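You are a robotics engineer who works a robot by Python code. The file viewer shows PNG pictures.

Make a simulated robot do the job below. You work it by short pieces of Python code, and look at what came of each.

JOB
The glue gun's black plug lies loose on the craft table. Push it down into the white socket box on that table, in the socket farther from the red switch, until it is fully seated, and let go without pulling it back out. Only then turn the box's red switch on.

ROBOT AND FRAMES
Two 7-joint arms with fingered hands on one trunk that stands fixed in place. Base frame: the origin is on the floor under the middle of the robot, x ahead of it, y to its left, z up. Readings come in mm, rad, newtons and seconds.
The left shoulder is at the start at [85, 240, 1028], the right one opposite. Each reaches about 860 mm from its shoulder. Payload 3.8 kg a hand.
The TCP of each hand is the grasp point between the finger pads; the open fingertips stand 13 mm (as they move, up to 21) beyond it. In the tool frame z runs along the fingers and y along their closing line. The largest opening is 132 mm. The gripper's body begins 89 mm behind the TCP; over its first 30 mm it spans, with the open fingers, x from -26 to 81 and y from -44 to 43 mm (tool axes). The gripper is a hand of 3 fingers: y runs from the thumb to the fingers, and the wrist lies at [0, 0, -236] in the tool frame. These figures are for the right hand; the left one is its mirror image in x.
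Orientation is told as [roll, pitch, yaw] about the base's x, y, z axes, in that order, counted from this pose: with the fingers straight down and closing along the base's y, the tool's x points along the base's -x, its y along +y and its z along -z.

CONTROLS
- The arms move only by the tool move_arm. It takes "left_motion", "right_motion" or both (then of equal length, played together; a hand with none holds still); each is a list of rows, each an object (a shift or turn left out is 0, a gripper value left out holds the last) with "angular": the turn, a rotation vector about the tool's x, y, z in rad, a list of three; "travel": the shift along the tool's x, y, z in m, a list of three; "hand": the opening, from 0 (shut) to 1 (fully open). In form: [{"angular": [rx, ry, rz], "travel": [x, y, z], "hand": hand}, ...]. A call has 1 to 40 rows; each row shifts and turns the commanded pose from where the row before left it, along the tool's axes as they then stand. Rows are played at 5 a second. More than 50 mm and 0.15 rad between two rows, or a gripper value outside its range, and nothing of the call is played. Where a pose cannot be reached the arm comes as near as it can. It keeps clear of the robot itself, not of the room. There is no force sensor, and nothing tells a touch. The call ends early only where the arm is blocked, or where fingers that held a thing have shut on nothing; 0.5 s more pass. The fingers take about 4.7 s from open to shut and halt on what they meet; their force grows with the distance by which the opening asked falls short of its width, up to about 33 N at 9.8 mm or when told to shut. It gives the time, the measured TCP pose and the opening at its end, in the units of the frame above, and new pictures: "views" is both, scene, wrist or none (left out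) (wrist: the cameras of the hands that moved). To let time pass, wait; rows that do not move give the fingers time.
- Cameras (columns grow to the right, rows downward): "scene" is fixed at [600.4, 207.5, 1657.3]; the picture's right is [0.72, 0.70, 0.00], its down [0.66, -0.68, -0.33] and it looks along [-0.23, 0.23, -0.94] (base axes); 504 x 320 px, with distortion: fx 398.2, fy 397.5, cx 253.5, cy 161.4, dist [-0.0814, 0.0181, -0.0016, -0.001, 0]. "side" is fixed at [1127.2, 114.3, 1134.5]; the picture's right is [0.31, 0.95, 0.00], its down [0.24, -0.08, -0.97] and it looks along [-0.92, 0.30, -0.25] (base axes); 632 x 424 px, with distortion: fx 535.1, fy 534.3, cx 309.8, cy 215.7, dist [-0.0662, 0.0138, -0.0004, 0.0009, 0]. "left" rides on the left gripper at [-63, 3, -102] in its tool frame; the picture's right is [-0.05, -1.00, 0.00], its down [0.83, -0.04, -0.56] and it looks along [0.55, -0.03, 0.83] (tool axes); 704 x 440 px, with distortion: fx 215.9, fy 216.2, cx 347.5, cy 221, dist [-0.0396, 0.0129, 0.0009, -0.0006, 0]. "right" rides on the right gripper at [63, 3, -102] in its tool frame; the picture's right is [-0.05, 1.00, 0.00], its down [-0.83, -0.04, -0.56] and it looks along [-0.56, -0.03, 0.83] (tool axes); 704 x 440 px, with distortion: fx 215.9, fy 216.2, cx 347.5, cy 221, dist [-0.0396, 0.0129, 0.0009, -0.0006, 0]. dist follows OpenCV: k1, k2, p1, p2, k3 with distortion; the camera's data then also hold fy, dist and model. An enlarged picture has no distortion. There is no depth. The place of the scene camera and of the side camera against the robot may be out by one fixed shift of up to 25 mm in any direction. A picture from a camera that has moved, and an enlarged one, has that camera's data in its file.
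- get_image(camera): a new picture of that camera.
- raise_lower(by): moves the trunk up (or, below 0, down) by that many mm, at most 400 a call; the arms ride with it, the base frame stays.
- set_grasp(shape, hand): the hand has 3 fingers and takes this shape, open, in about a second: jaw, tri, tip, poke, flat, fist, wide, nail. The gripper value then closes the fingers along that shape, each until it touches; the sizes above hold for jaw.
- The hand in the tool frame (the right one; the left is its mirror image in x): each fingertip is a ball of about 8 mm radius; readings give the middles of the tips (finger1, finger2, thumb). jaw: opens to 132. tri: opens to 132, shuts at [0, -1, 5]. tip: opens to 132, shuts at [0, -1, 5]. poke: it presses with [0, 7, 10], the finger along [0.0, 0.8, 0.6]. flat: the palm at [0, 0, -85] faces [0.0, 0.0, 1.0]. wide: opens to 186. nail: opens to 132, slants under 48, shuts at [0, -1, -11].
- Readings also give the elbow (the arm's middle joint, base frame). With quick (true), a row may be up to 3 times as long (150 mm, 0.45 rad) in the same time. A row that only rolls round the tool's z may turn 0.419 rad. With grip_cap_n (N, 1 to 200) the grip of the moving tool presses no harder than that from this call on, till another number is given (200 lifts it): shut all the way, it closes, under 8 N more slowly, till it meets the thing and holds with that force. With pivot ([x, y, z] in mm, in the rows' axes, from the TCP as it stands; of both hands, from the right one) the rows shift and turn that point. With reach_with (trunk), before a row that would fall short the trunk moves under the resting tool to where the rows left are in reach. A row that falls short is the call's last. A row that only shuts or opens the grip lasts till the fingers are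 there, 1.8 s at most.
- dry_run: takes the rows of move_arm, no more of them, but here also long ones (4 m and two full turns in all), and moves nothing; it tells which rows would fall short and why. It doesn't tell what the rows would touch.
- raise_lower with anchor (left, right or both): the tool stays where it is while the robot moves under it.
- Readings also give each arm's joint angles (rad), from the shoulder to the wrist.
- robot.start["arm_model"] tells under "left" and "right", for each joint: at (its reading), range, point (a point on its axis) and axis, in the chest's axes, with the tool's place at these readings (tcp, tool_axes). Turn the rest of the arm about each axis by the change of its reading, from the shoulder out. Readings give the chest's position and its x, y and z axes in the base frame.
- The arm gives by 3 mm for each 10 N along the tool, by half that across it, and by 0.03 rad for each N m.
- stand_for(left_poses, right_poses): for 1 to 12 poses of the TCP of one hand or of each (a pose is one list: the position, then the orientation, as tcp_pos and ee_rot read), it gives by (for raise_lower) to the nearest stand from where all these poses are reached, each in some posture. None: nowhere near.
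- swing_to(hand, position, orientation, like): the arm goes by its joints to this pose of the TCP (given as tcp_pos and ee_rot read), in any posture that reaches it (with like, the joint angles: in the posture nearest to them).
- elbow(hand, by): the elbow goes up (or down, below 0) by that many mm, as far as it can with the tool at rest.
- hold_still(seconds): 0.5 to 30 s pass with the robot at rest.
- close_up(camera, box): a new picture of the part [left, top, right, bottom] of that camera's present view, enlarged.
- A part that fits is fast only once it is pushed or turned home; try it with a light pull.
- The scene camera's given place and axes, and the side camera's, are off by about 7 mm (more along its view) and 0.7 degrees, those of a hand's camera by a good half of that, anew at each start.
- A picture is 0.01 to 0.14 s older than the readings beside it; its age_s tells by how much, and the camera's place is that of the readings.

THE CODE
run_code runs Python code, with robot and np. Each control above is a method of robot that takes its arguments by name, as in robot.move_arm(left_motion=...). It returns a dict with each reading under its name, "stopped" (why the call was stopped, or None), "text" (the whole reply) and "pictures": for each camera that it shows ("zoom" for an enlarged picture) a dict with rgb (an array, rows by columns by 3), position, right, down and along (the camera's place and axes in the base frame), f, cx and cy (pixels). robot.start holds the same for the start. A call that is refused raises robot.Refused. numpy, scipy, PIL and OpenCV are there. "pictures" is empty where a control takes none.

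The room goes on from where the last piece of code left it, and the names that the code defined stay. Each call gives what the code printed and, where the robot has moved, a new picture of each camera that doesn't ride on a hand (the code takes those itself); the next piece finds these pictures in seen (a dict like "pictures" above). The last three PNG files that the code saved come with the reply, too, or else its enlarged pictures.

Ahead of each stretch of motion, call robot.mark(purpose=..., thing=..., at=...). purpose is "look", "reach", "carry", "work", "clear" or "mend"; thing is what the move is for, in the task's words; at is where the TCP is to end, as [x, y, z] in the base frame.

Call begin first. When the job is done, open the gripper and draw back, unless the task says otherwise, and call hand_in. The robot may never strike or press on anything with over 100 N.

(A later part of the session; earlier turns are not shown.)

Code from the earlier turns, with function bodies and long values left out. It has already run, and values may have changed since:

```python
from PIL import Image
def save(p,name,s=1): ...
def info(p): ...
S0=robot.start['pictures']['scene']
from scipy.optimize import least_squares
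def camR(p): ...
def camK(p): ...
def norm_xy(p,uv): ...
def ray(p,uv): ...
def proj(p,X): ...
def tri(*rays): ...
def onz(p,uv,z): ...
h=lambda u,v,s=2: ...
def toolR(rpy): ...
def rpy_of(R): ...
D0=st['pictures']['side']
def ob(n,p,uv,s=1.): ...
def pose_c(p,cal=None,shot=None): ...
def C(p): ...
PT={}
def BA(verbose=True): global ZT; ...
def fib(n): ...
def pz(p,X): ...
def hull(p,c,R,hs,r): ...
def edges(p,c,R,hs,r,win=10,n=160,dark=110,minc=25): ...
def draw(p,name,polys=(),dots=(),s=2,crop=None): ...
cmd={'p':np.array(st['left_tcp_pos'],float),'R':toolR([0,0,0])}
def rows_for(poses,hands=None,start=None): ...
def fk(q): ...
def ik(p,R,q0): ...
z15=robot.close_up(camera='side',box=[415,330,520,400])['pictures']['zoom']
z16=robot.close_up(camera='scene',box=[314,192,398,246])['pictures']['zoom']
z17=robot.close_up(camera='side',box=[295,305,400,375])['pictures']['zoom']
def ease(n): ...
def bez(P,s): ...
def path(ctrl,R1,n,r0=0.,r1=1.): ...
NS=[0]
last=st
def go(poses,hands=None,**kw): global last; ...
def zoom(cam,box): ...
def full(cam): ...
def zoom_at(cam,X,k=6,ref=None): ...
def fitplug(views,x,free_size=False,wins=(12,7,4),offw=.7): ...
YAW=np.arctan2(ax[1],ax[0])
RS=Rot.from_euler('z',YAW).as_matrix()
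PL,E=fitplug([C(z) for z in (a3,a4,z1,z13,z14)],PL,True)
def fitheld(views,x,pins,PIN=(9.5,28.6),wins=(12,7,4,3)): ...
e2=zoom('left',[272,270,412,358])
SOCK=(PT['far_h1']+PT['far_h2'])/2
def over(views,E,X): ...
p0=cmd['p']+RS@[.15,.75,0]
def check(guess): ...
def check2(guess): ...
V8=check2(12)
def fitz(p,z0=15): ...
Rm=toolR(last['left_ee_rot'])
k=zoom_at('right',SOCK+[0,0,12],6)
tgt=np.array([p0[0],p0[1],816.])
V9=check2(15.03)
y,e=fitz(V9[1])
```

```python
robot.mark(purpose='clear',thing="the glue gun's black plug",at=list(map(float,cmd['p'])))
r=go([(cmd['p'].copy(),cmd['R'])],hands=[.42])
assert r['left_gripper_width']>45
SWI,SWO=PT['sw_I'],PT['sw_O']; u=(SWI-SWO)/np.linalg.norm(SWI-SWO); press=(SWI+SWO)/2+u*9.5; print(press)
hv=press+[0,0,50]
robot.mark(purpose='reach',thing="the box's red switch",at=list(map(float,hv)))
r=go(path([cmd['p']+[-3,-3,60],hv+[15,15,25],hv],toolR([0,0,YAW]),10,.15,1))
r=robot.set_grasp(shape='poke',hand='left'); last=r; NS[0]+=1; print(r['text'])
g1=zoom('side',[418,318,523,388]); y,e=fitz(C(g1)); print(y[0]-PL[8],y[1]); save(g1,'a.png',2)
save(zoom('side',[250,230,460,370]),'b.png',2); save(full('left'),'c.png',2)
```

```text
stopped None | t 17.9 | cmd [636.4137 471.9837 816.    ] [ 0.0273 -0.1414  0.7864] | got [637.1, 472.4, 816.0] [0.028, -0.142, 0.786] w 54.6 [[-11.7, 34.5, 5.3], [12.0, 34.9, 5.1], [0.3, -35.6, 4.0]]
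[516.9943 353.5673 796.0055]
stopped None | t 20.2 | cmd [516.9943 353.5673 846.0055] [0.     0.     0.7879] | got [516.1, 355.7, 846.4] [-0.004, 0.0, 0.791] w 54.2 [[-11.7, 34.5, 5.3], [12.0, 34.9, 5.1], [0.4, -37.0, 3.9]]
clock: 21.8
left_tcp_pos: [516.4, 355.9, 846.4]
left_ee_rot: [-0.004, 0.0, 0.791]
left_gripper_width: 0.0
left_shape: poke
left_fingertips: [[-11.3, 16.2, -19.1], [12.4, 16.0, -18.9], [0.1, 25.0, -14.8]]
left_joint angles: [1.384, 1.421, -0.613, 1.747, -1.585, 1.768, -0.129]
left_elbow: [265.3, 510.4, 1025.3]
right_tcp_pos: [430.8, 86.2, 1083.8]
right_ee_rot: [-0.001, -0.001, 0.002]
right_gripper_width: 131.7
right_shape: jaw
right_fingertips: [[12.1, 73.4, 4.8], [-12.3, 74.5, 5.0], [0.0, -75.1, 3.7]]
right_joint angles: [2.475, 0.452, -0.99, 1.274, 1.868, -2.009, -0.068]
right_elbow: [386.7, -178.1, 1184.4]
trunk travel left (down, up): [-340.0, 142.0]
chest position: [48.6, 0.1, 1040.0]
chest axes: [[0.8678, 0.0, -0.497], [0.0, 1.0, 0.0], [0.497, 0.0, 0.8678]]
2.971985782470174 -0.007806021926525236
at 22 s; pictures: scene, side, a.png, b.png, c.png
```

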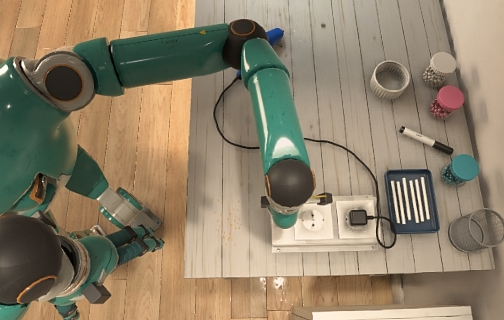

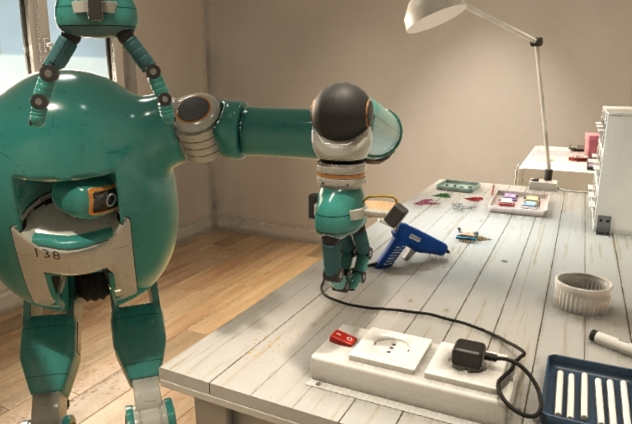

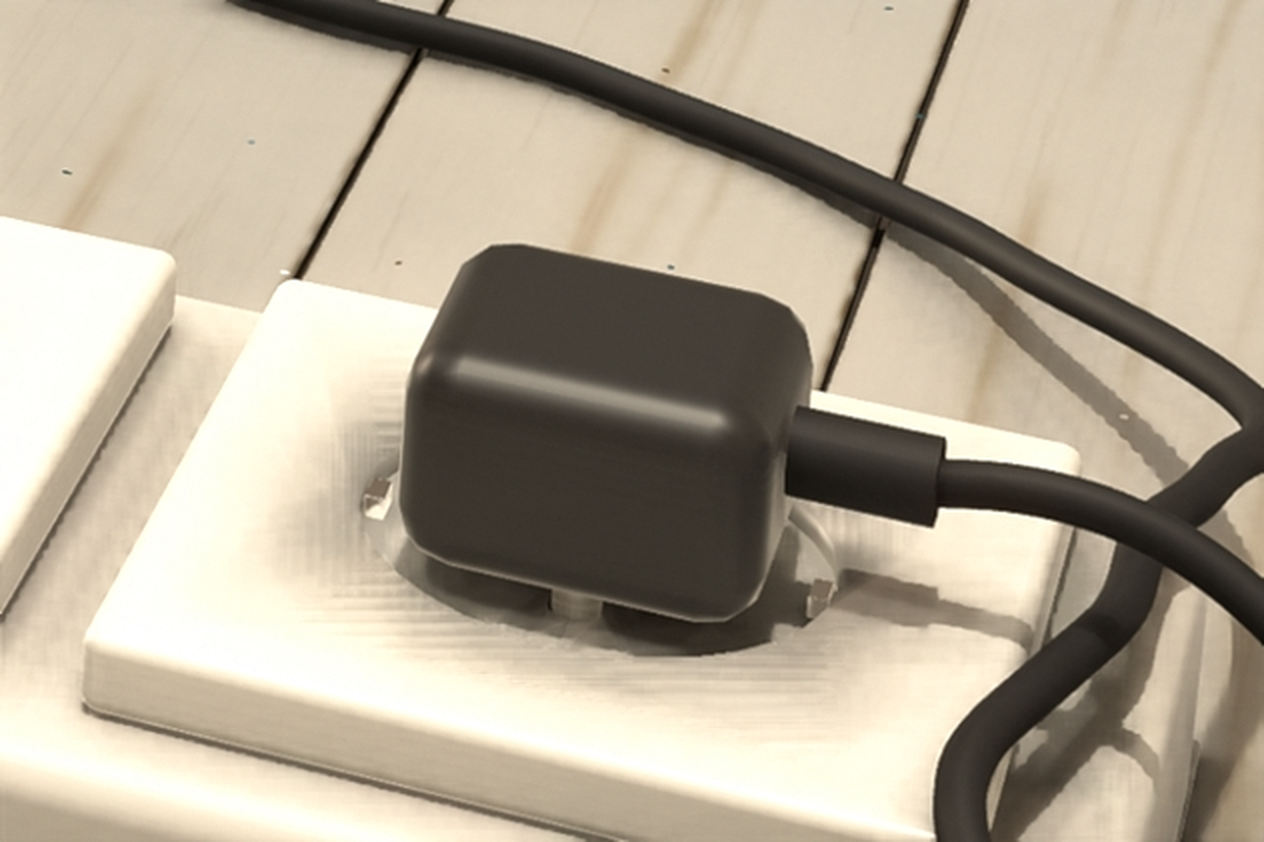

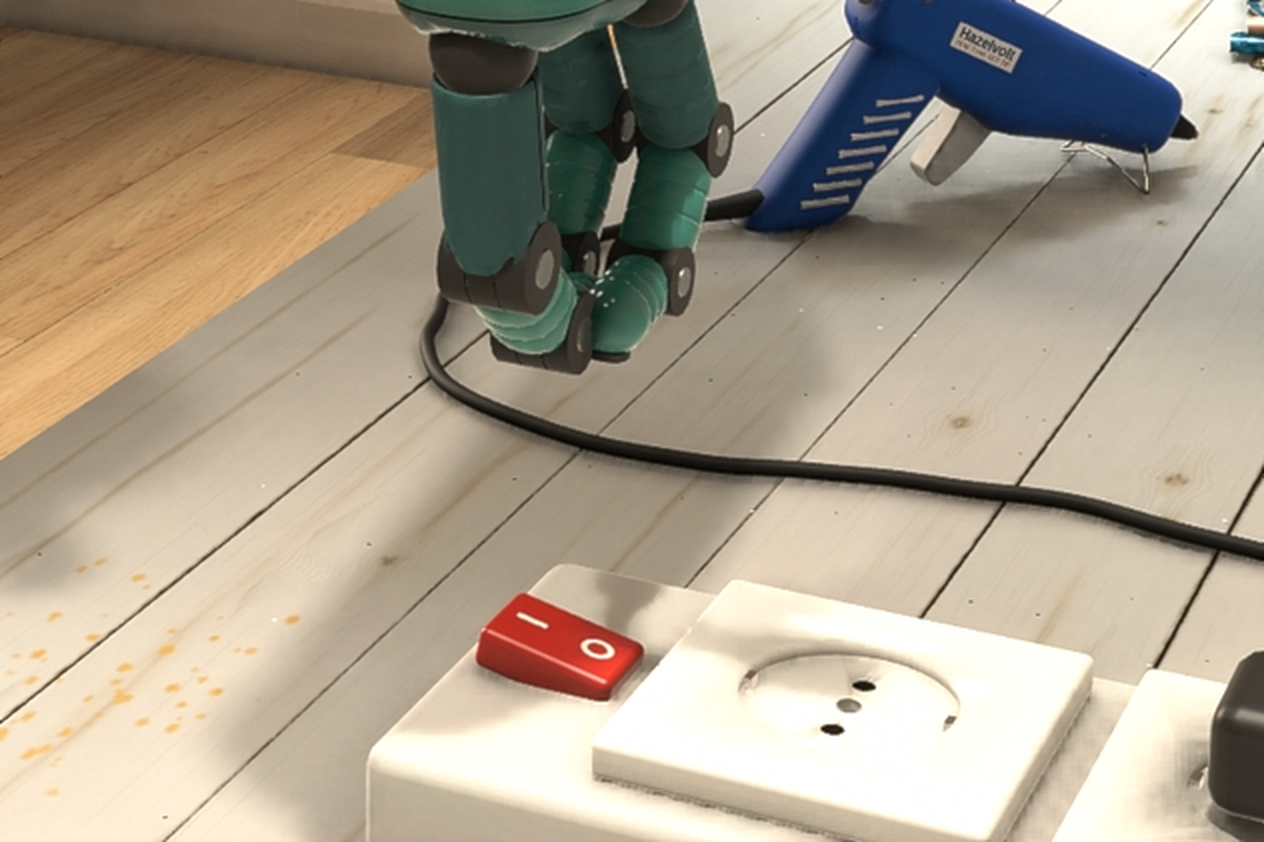

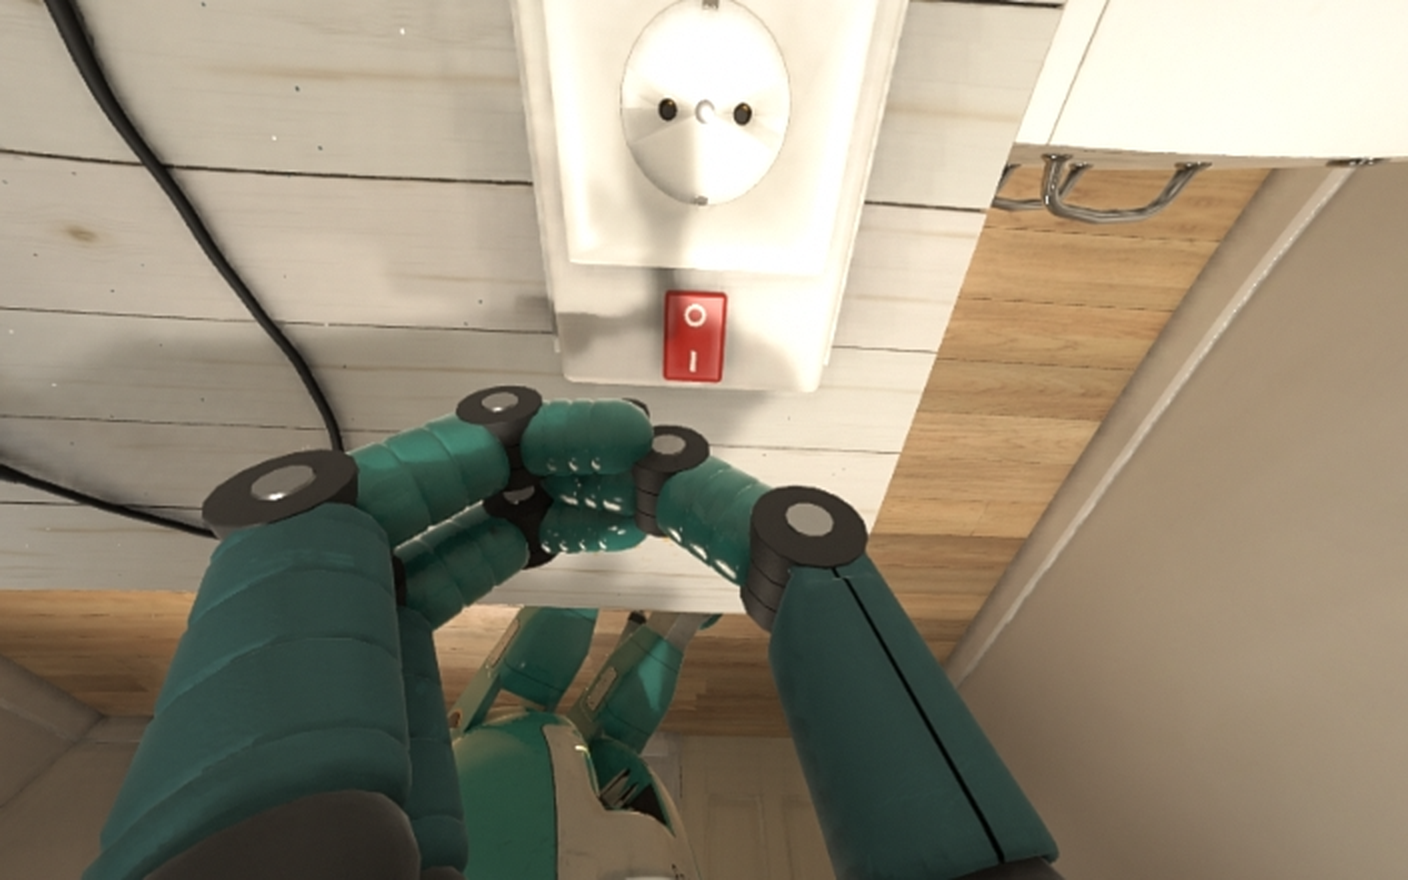

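```python
off=np.array([-.4,1.9,.3])
hv2=press+[0,0,32]-off
robot.mark(purpose='reach',thing="the box's red switch",at=list(map(float,hv2)))
r=go(path([hv2],cmd['R'],6),hands=[1]*6)
save(zoom('side',[275,265,410,355]),'b.png',2); save(full('left'),'c.png',2)
```

```text
stopped None | t 23.5 | cmd [517.3943 351.6673 827.7055] [0.     0.     0.7879] | got [518.4, 351.4, 826.7] [-0.004, 0.0, 0.791] w 0.0 [[-12.3, 18.1, -21.7], [11.0, 18.6, -23.0], [0.3, 27.2, -21.1]]
at 23 s; pictures: scene, side, b.png, c.png
```

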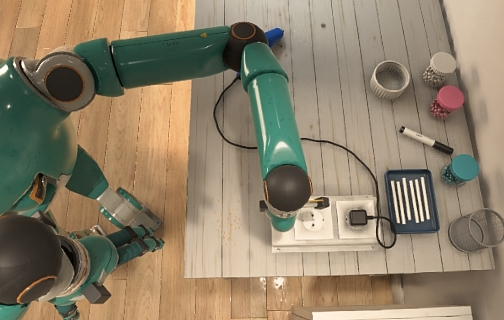

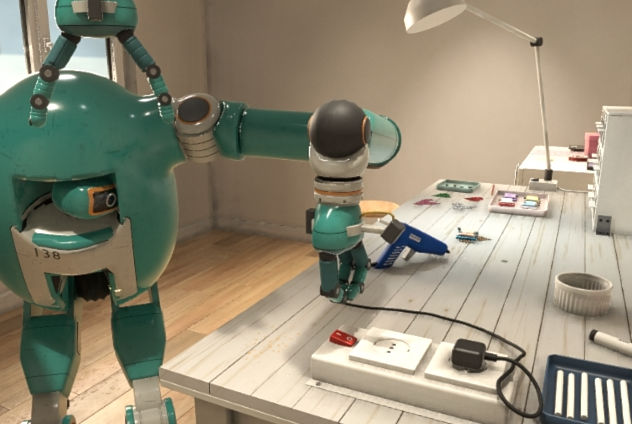

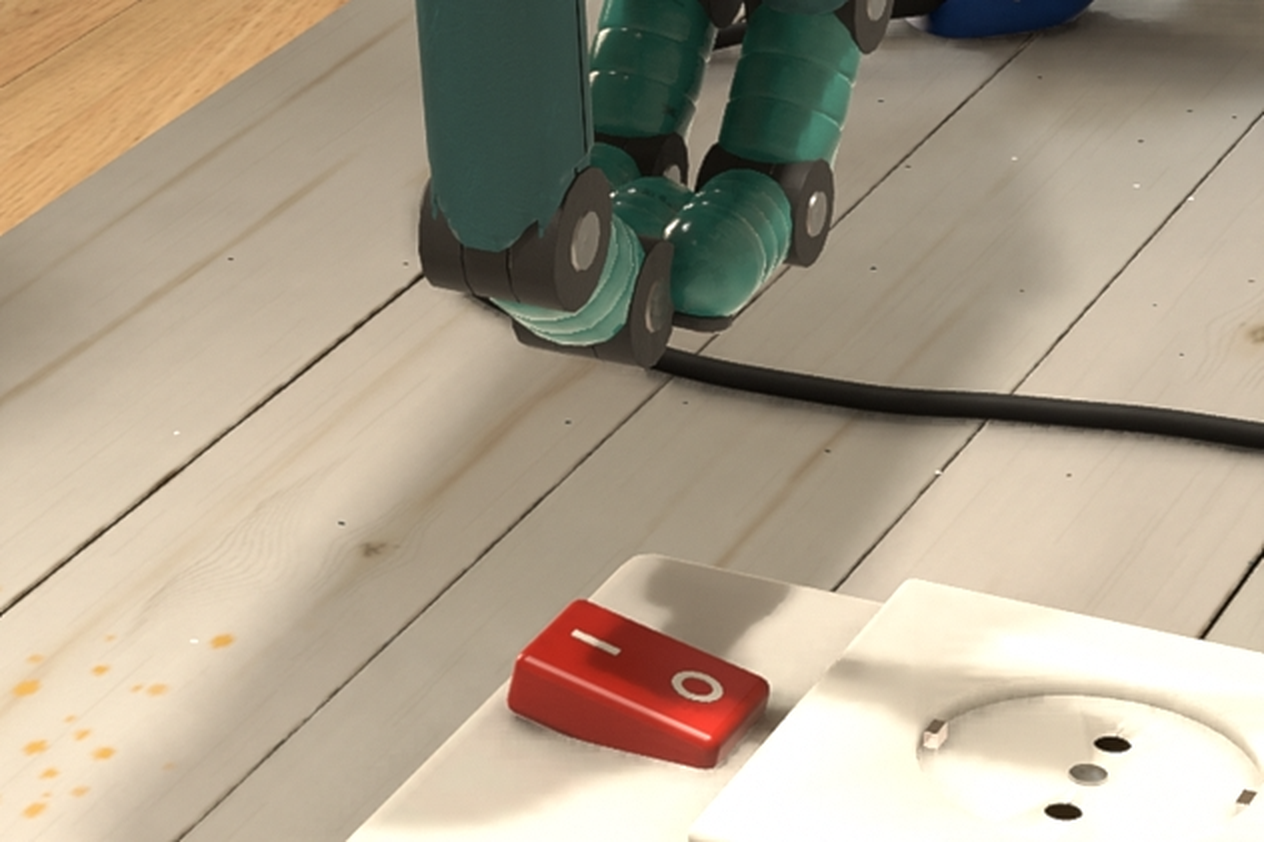

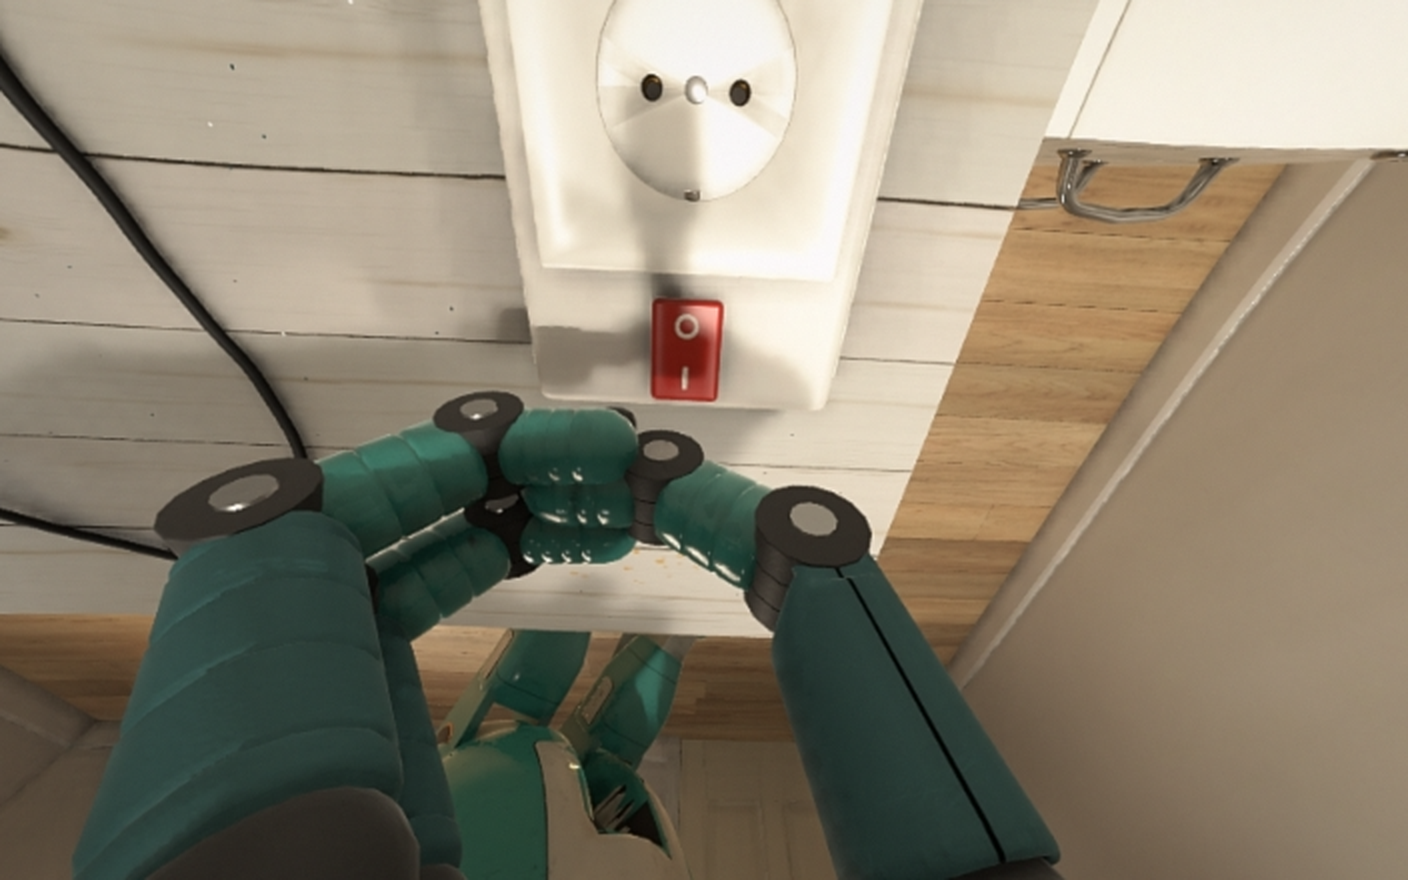

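```python
robot.mark(purpose='mend',thing="the box's red switch",at=list(map(float,cmd['p'])))
r=robot.set_grasp(shape='jaw',hand='left'); last=r; NS[0]+=1
print(r['clock'],r['left_tcp_pos'],r['left_gripper_width'],r['left_fingertips'])
th=np.array(r['left_fingertips'][2])
if r['left_gripper_width']>125:
    th=np.array([0,-75,4.])
    ball=press+RS@[0,0,0]+[0,0,9+7]
    tgt=ball-cmd['R']@th-[.3,1.,0]
    robot.mark(purpose='reach',thing="the box's red switch",at=list(map(float,tgt)))
    r=go(path([tgt+[0,0,12],tgt],cmd['R'],6))
k=zoom('side',[285,285,405,365])
tw=np.array(r['left_tcp_pos'])+np.array(r['left_fingertips'])@toolR(r['left_ee_rot']).T; print((tw-press)@RS)
draw(k,'b.png',[],pz(C(k),np.r_[tw,[press]])); save(full('left'),'c.png',2)
```

```text
24.4 [518.3, 351.5, 826.8] 132.1 [[-12.4, 77.4, 5.2], [12.1, 77.0, 4.5], [0.3, -76.2, 3.8]]
stopped None | t 25.9 | cmd [463.5275 405.4662 816.0055] [0.     0.     0.7879] | got [463.2, 406.0, 815.1] [-0.004, 0.0, 0.791] w 131.4 [[-12.4, 73.8, 5.6], [12.5, 73.6, 4.9], [-0.5, -74.7, 3.9]]
[[ 11.3999 148.9308  13.1994]
 [-13.4993 148.657   13.9002]
 [ -0.0433   0.4029  15.4934]]
at 26 s; pictures: scene, side, b.png, c.png
```

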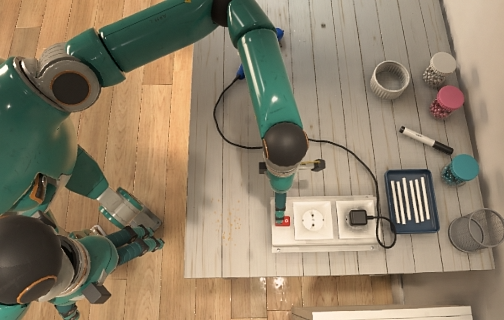

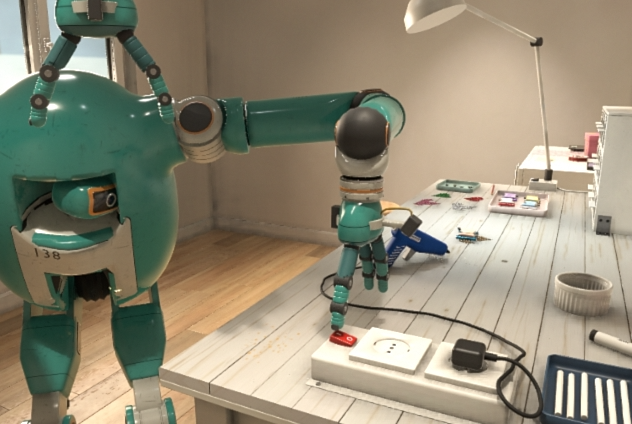

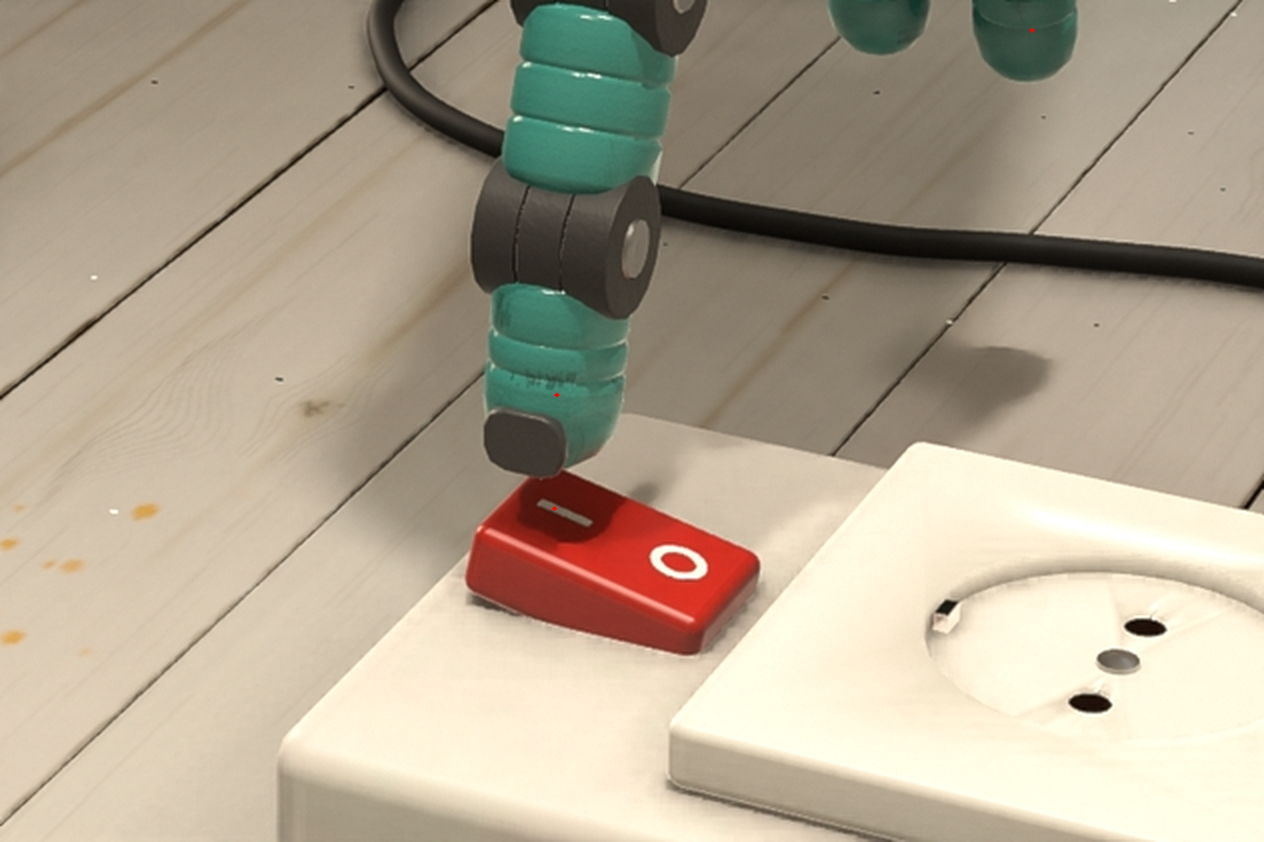

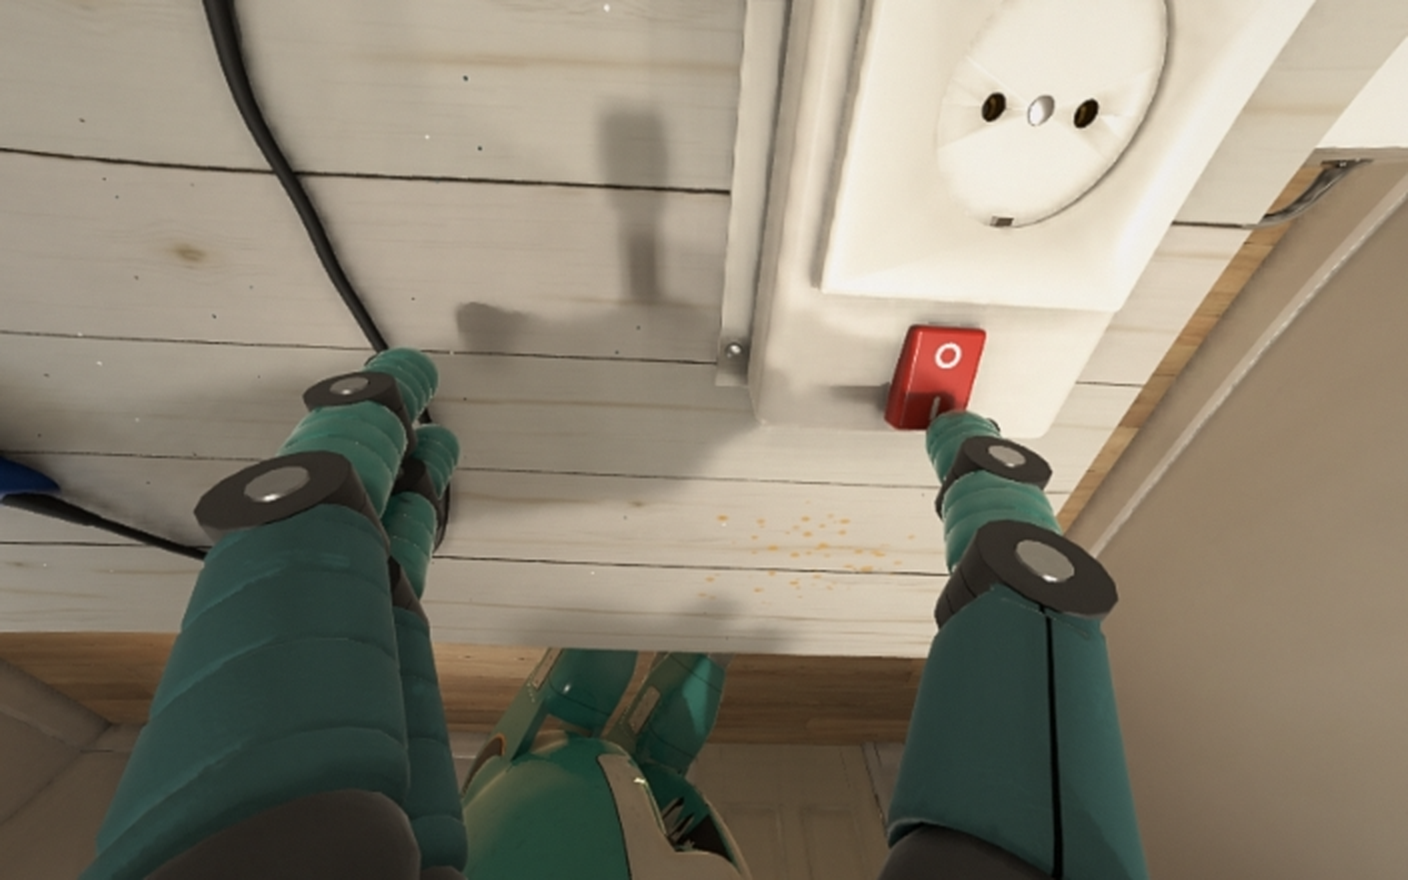

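```python
tgt=cmd['p']-[0,0,12.5]+RS@[-.7,0,0]
robot.mark(purpose='work',thing="the box's red switch",at=list(map(float,tgt)))
r=go(path([tgt],cmd['R'],5))
k=zoom('side',[285,285,405,365]); save(k,'b.png',2)
```

```text
stopped None | t 27.1 | cmd [463.0338 404.97   803.5055] [0.     0.     0.7879] | got [461.7, 405.5, 804.1] [-0.007, 0.0, 0.788] w 131.3 [[-12.4, 73.8, 5.6], [12.5, 73.6, 4.9], [-0.5, -74.7, 3.9]]
at 27 s; pictures: scene, side, b.png
```

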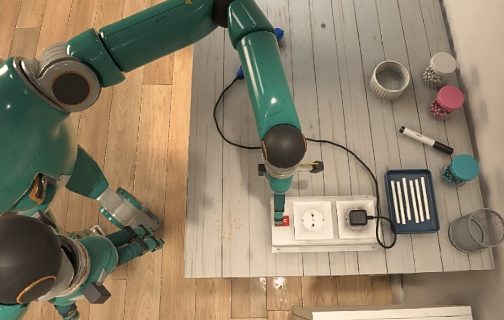

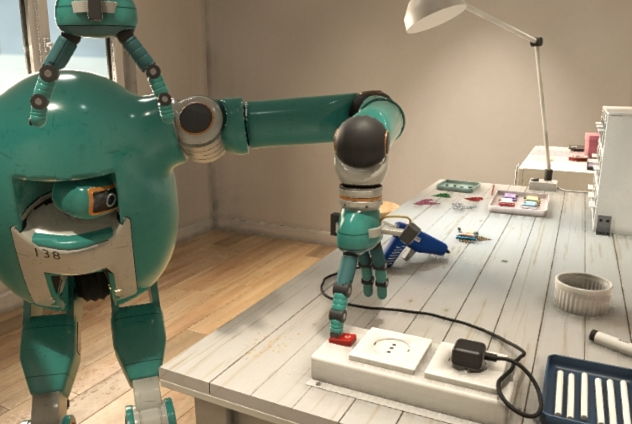

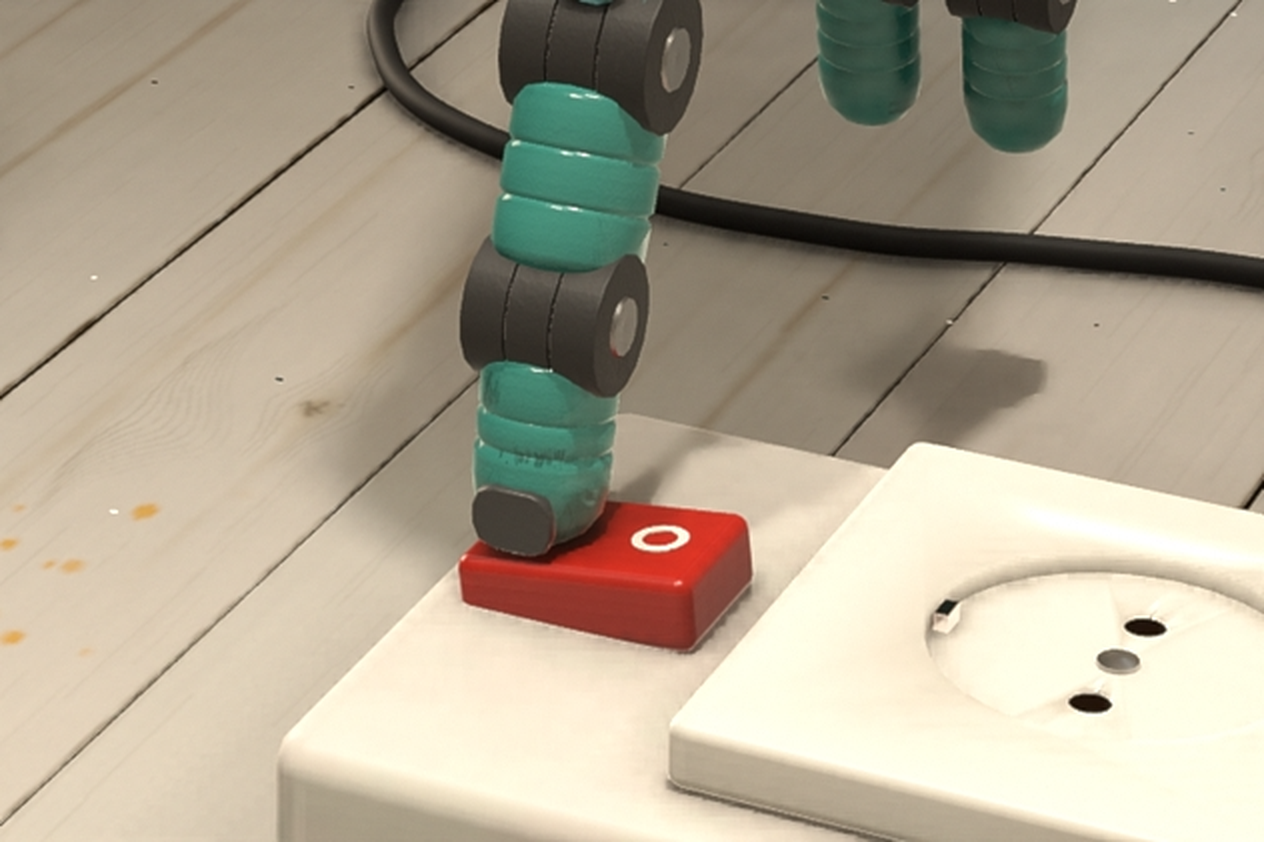

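```python
tgt=cmd['p']+[-25,45,150]
robot.mark(purpose='clear',thing="the box's red switch",at=list(map(float,tgt)))
r=go(path([cmd['p']+[0,0,80],tgt],cmd['R'],7))
g1=zoom('side',[418,318,523,388]); y,e=fitz(C(g1)); print(y[0]-PL[8],y[1])
save(zoom('side',[300,300,530,424]),'a.png',2)
S9=full('scene'); D9=full('side')
Image.fromarray(np.hstack([S0['rgb'],S9['rgb']]).astype(np.uint8)).save('b.png')
Image.fromarray(np.hstack([D0['rgb'],D9['rgb']]).astype(np.uint8)).save('c.png')
```

```text
stopped None | t 29.0 | cmd [438.0338 449.97   953.5055] [0.     0.     0.7879] | got [436.9, 449.6, 951.5] [-0.003, -0.001, 0.788] w 131.3 [[-12.4, 73.8, 5.6], [12.5, 73.6, 4.9], [-0.5, -74.7, 3.9]]
2.970927710257069 -0.005863239324450487
at 29 s; pictures: scene, side, a.png, b.png, c.png
```

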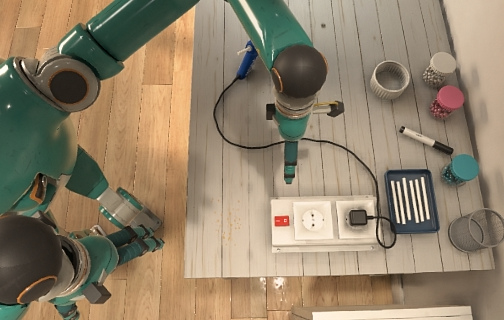

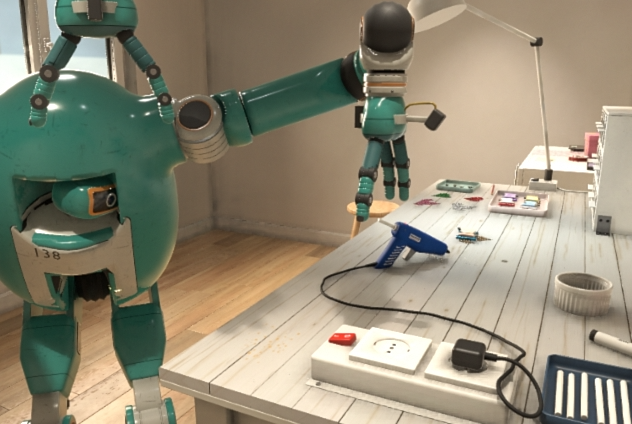

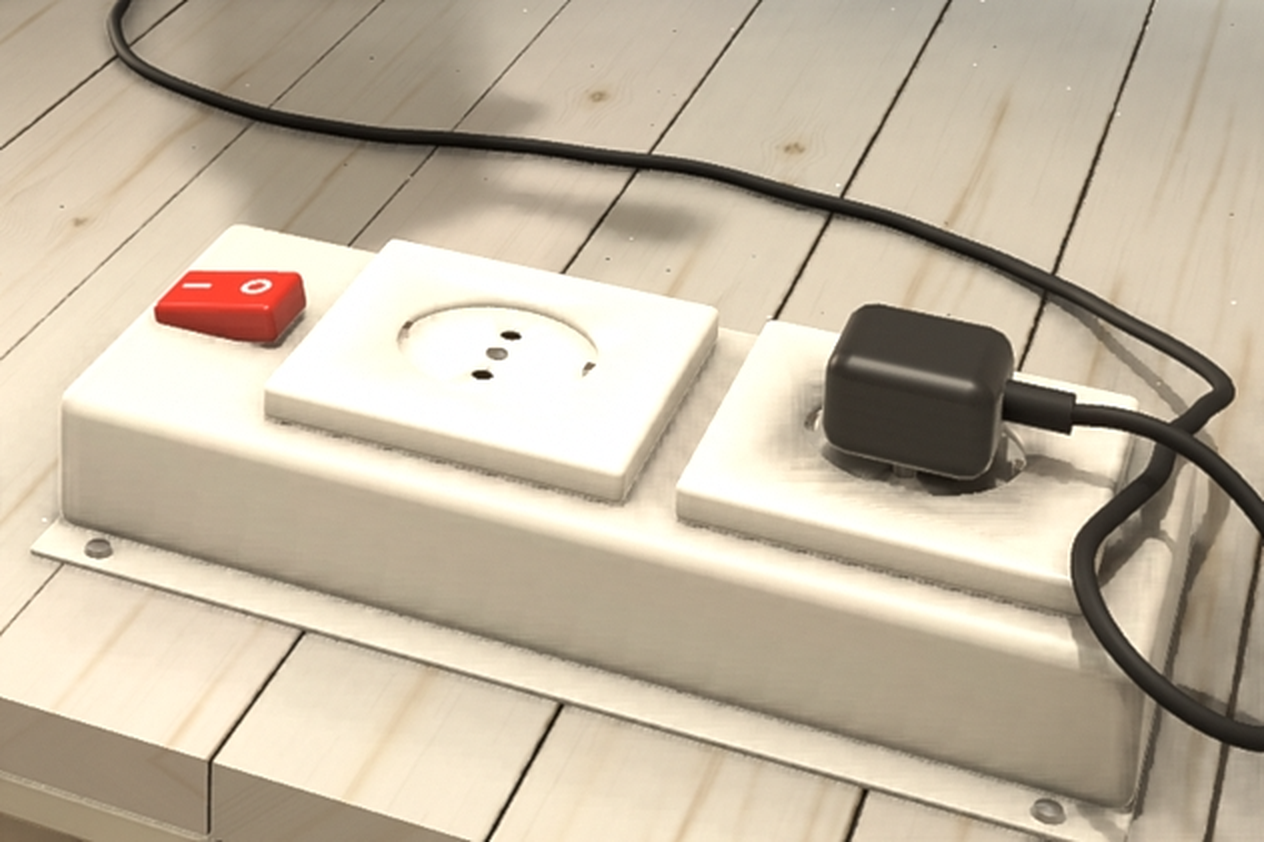

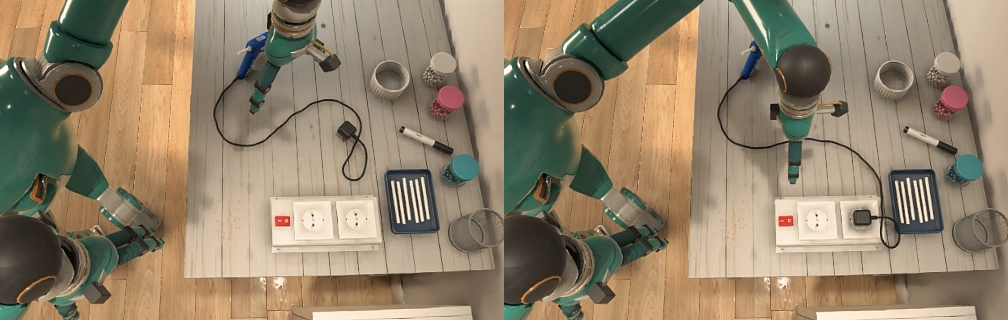

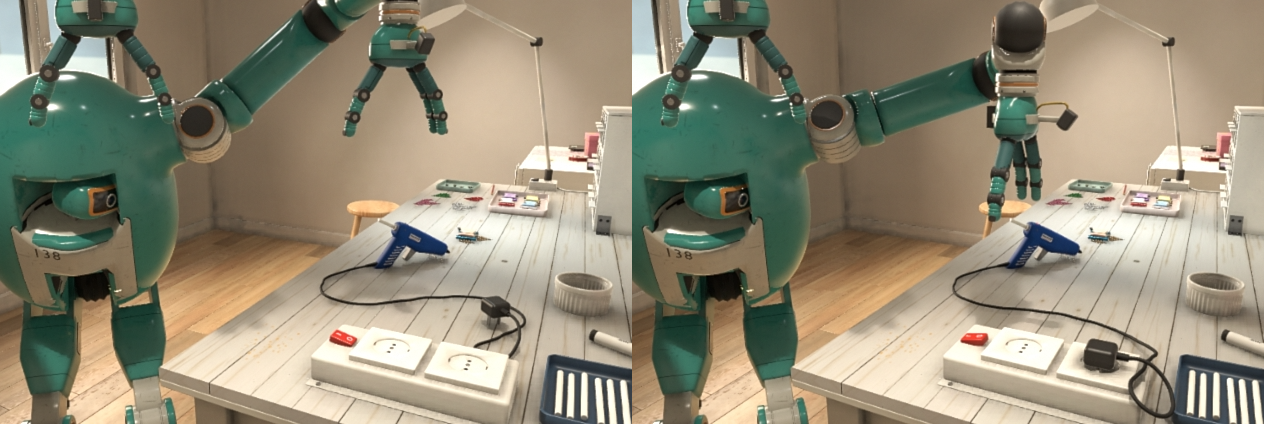

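Request:
hand_in()

```text
Handed in.
```

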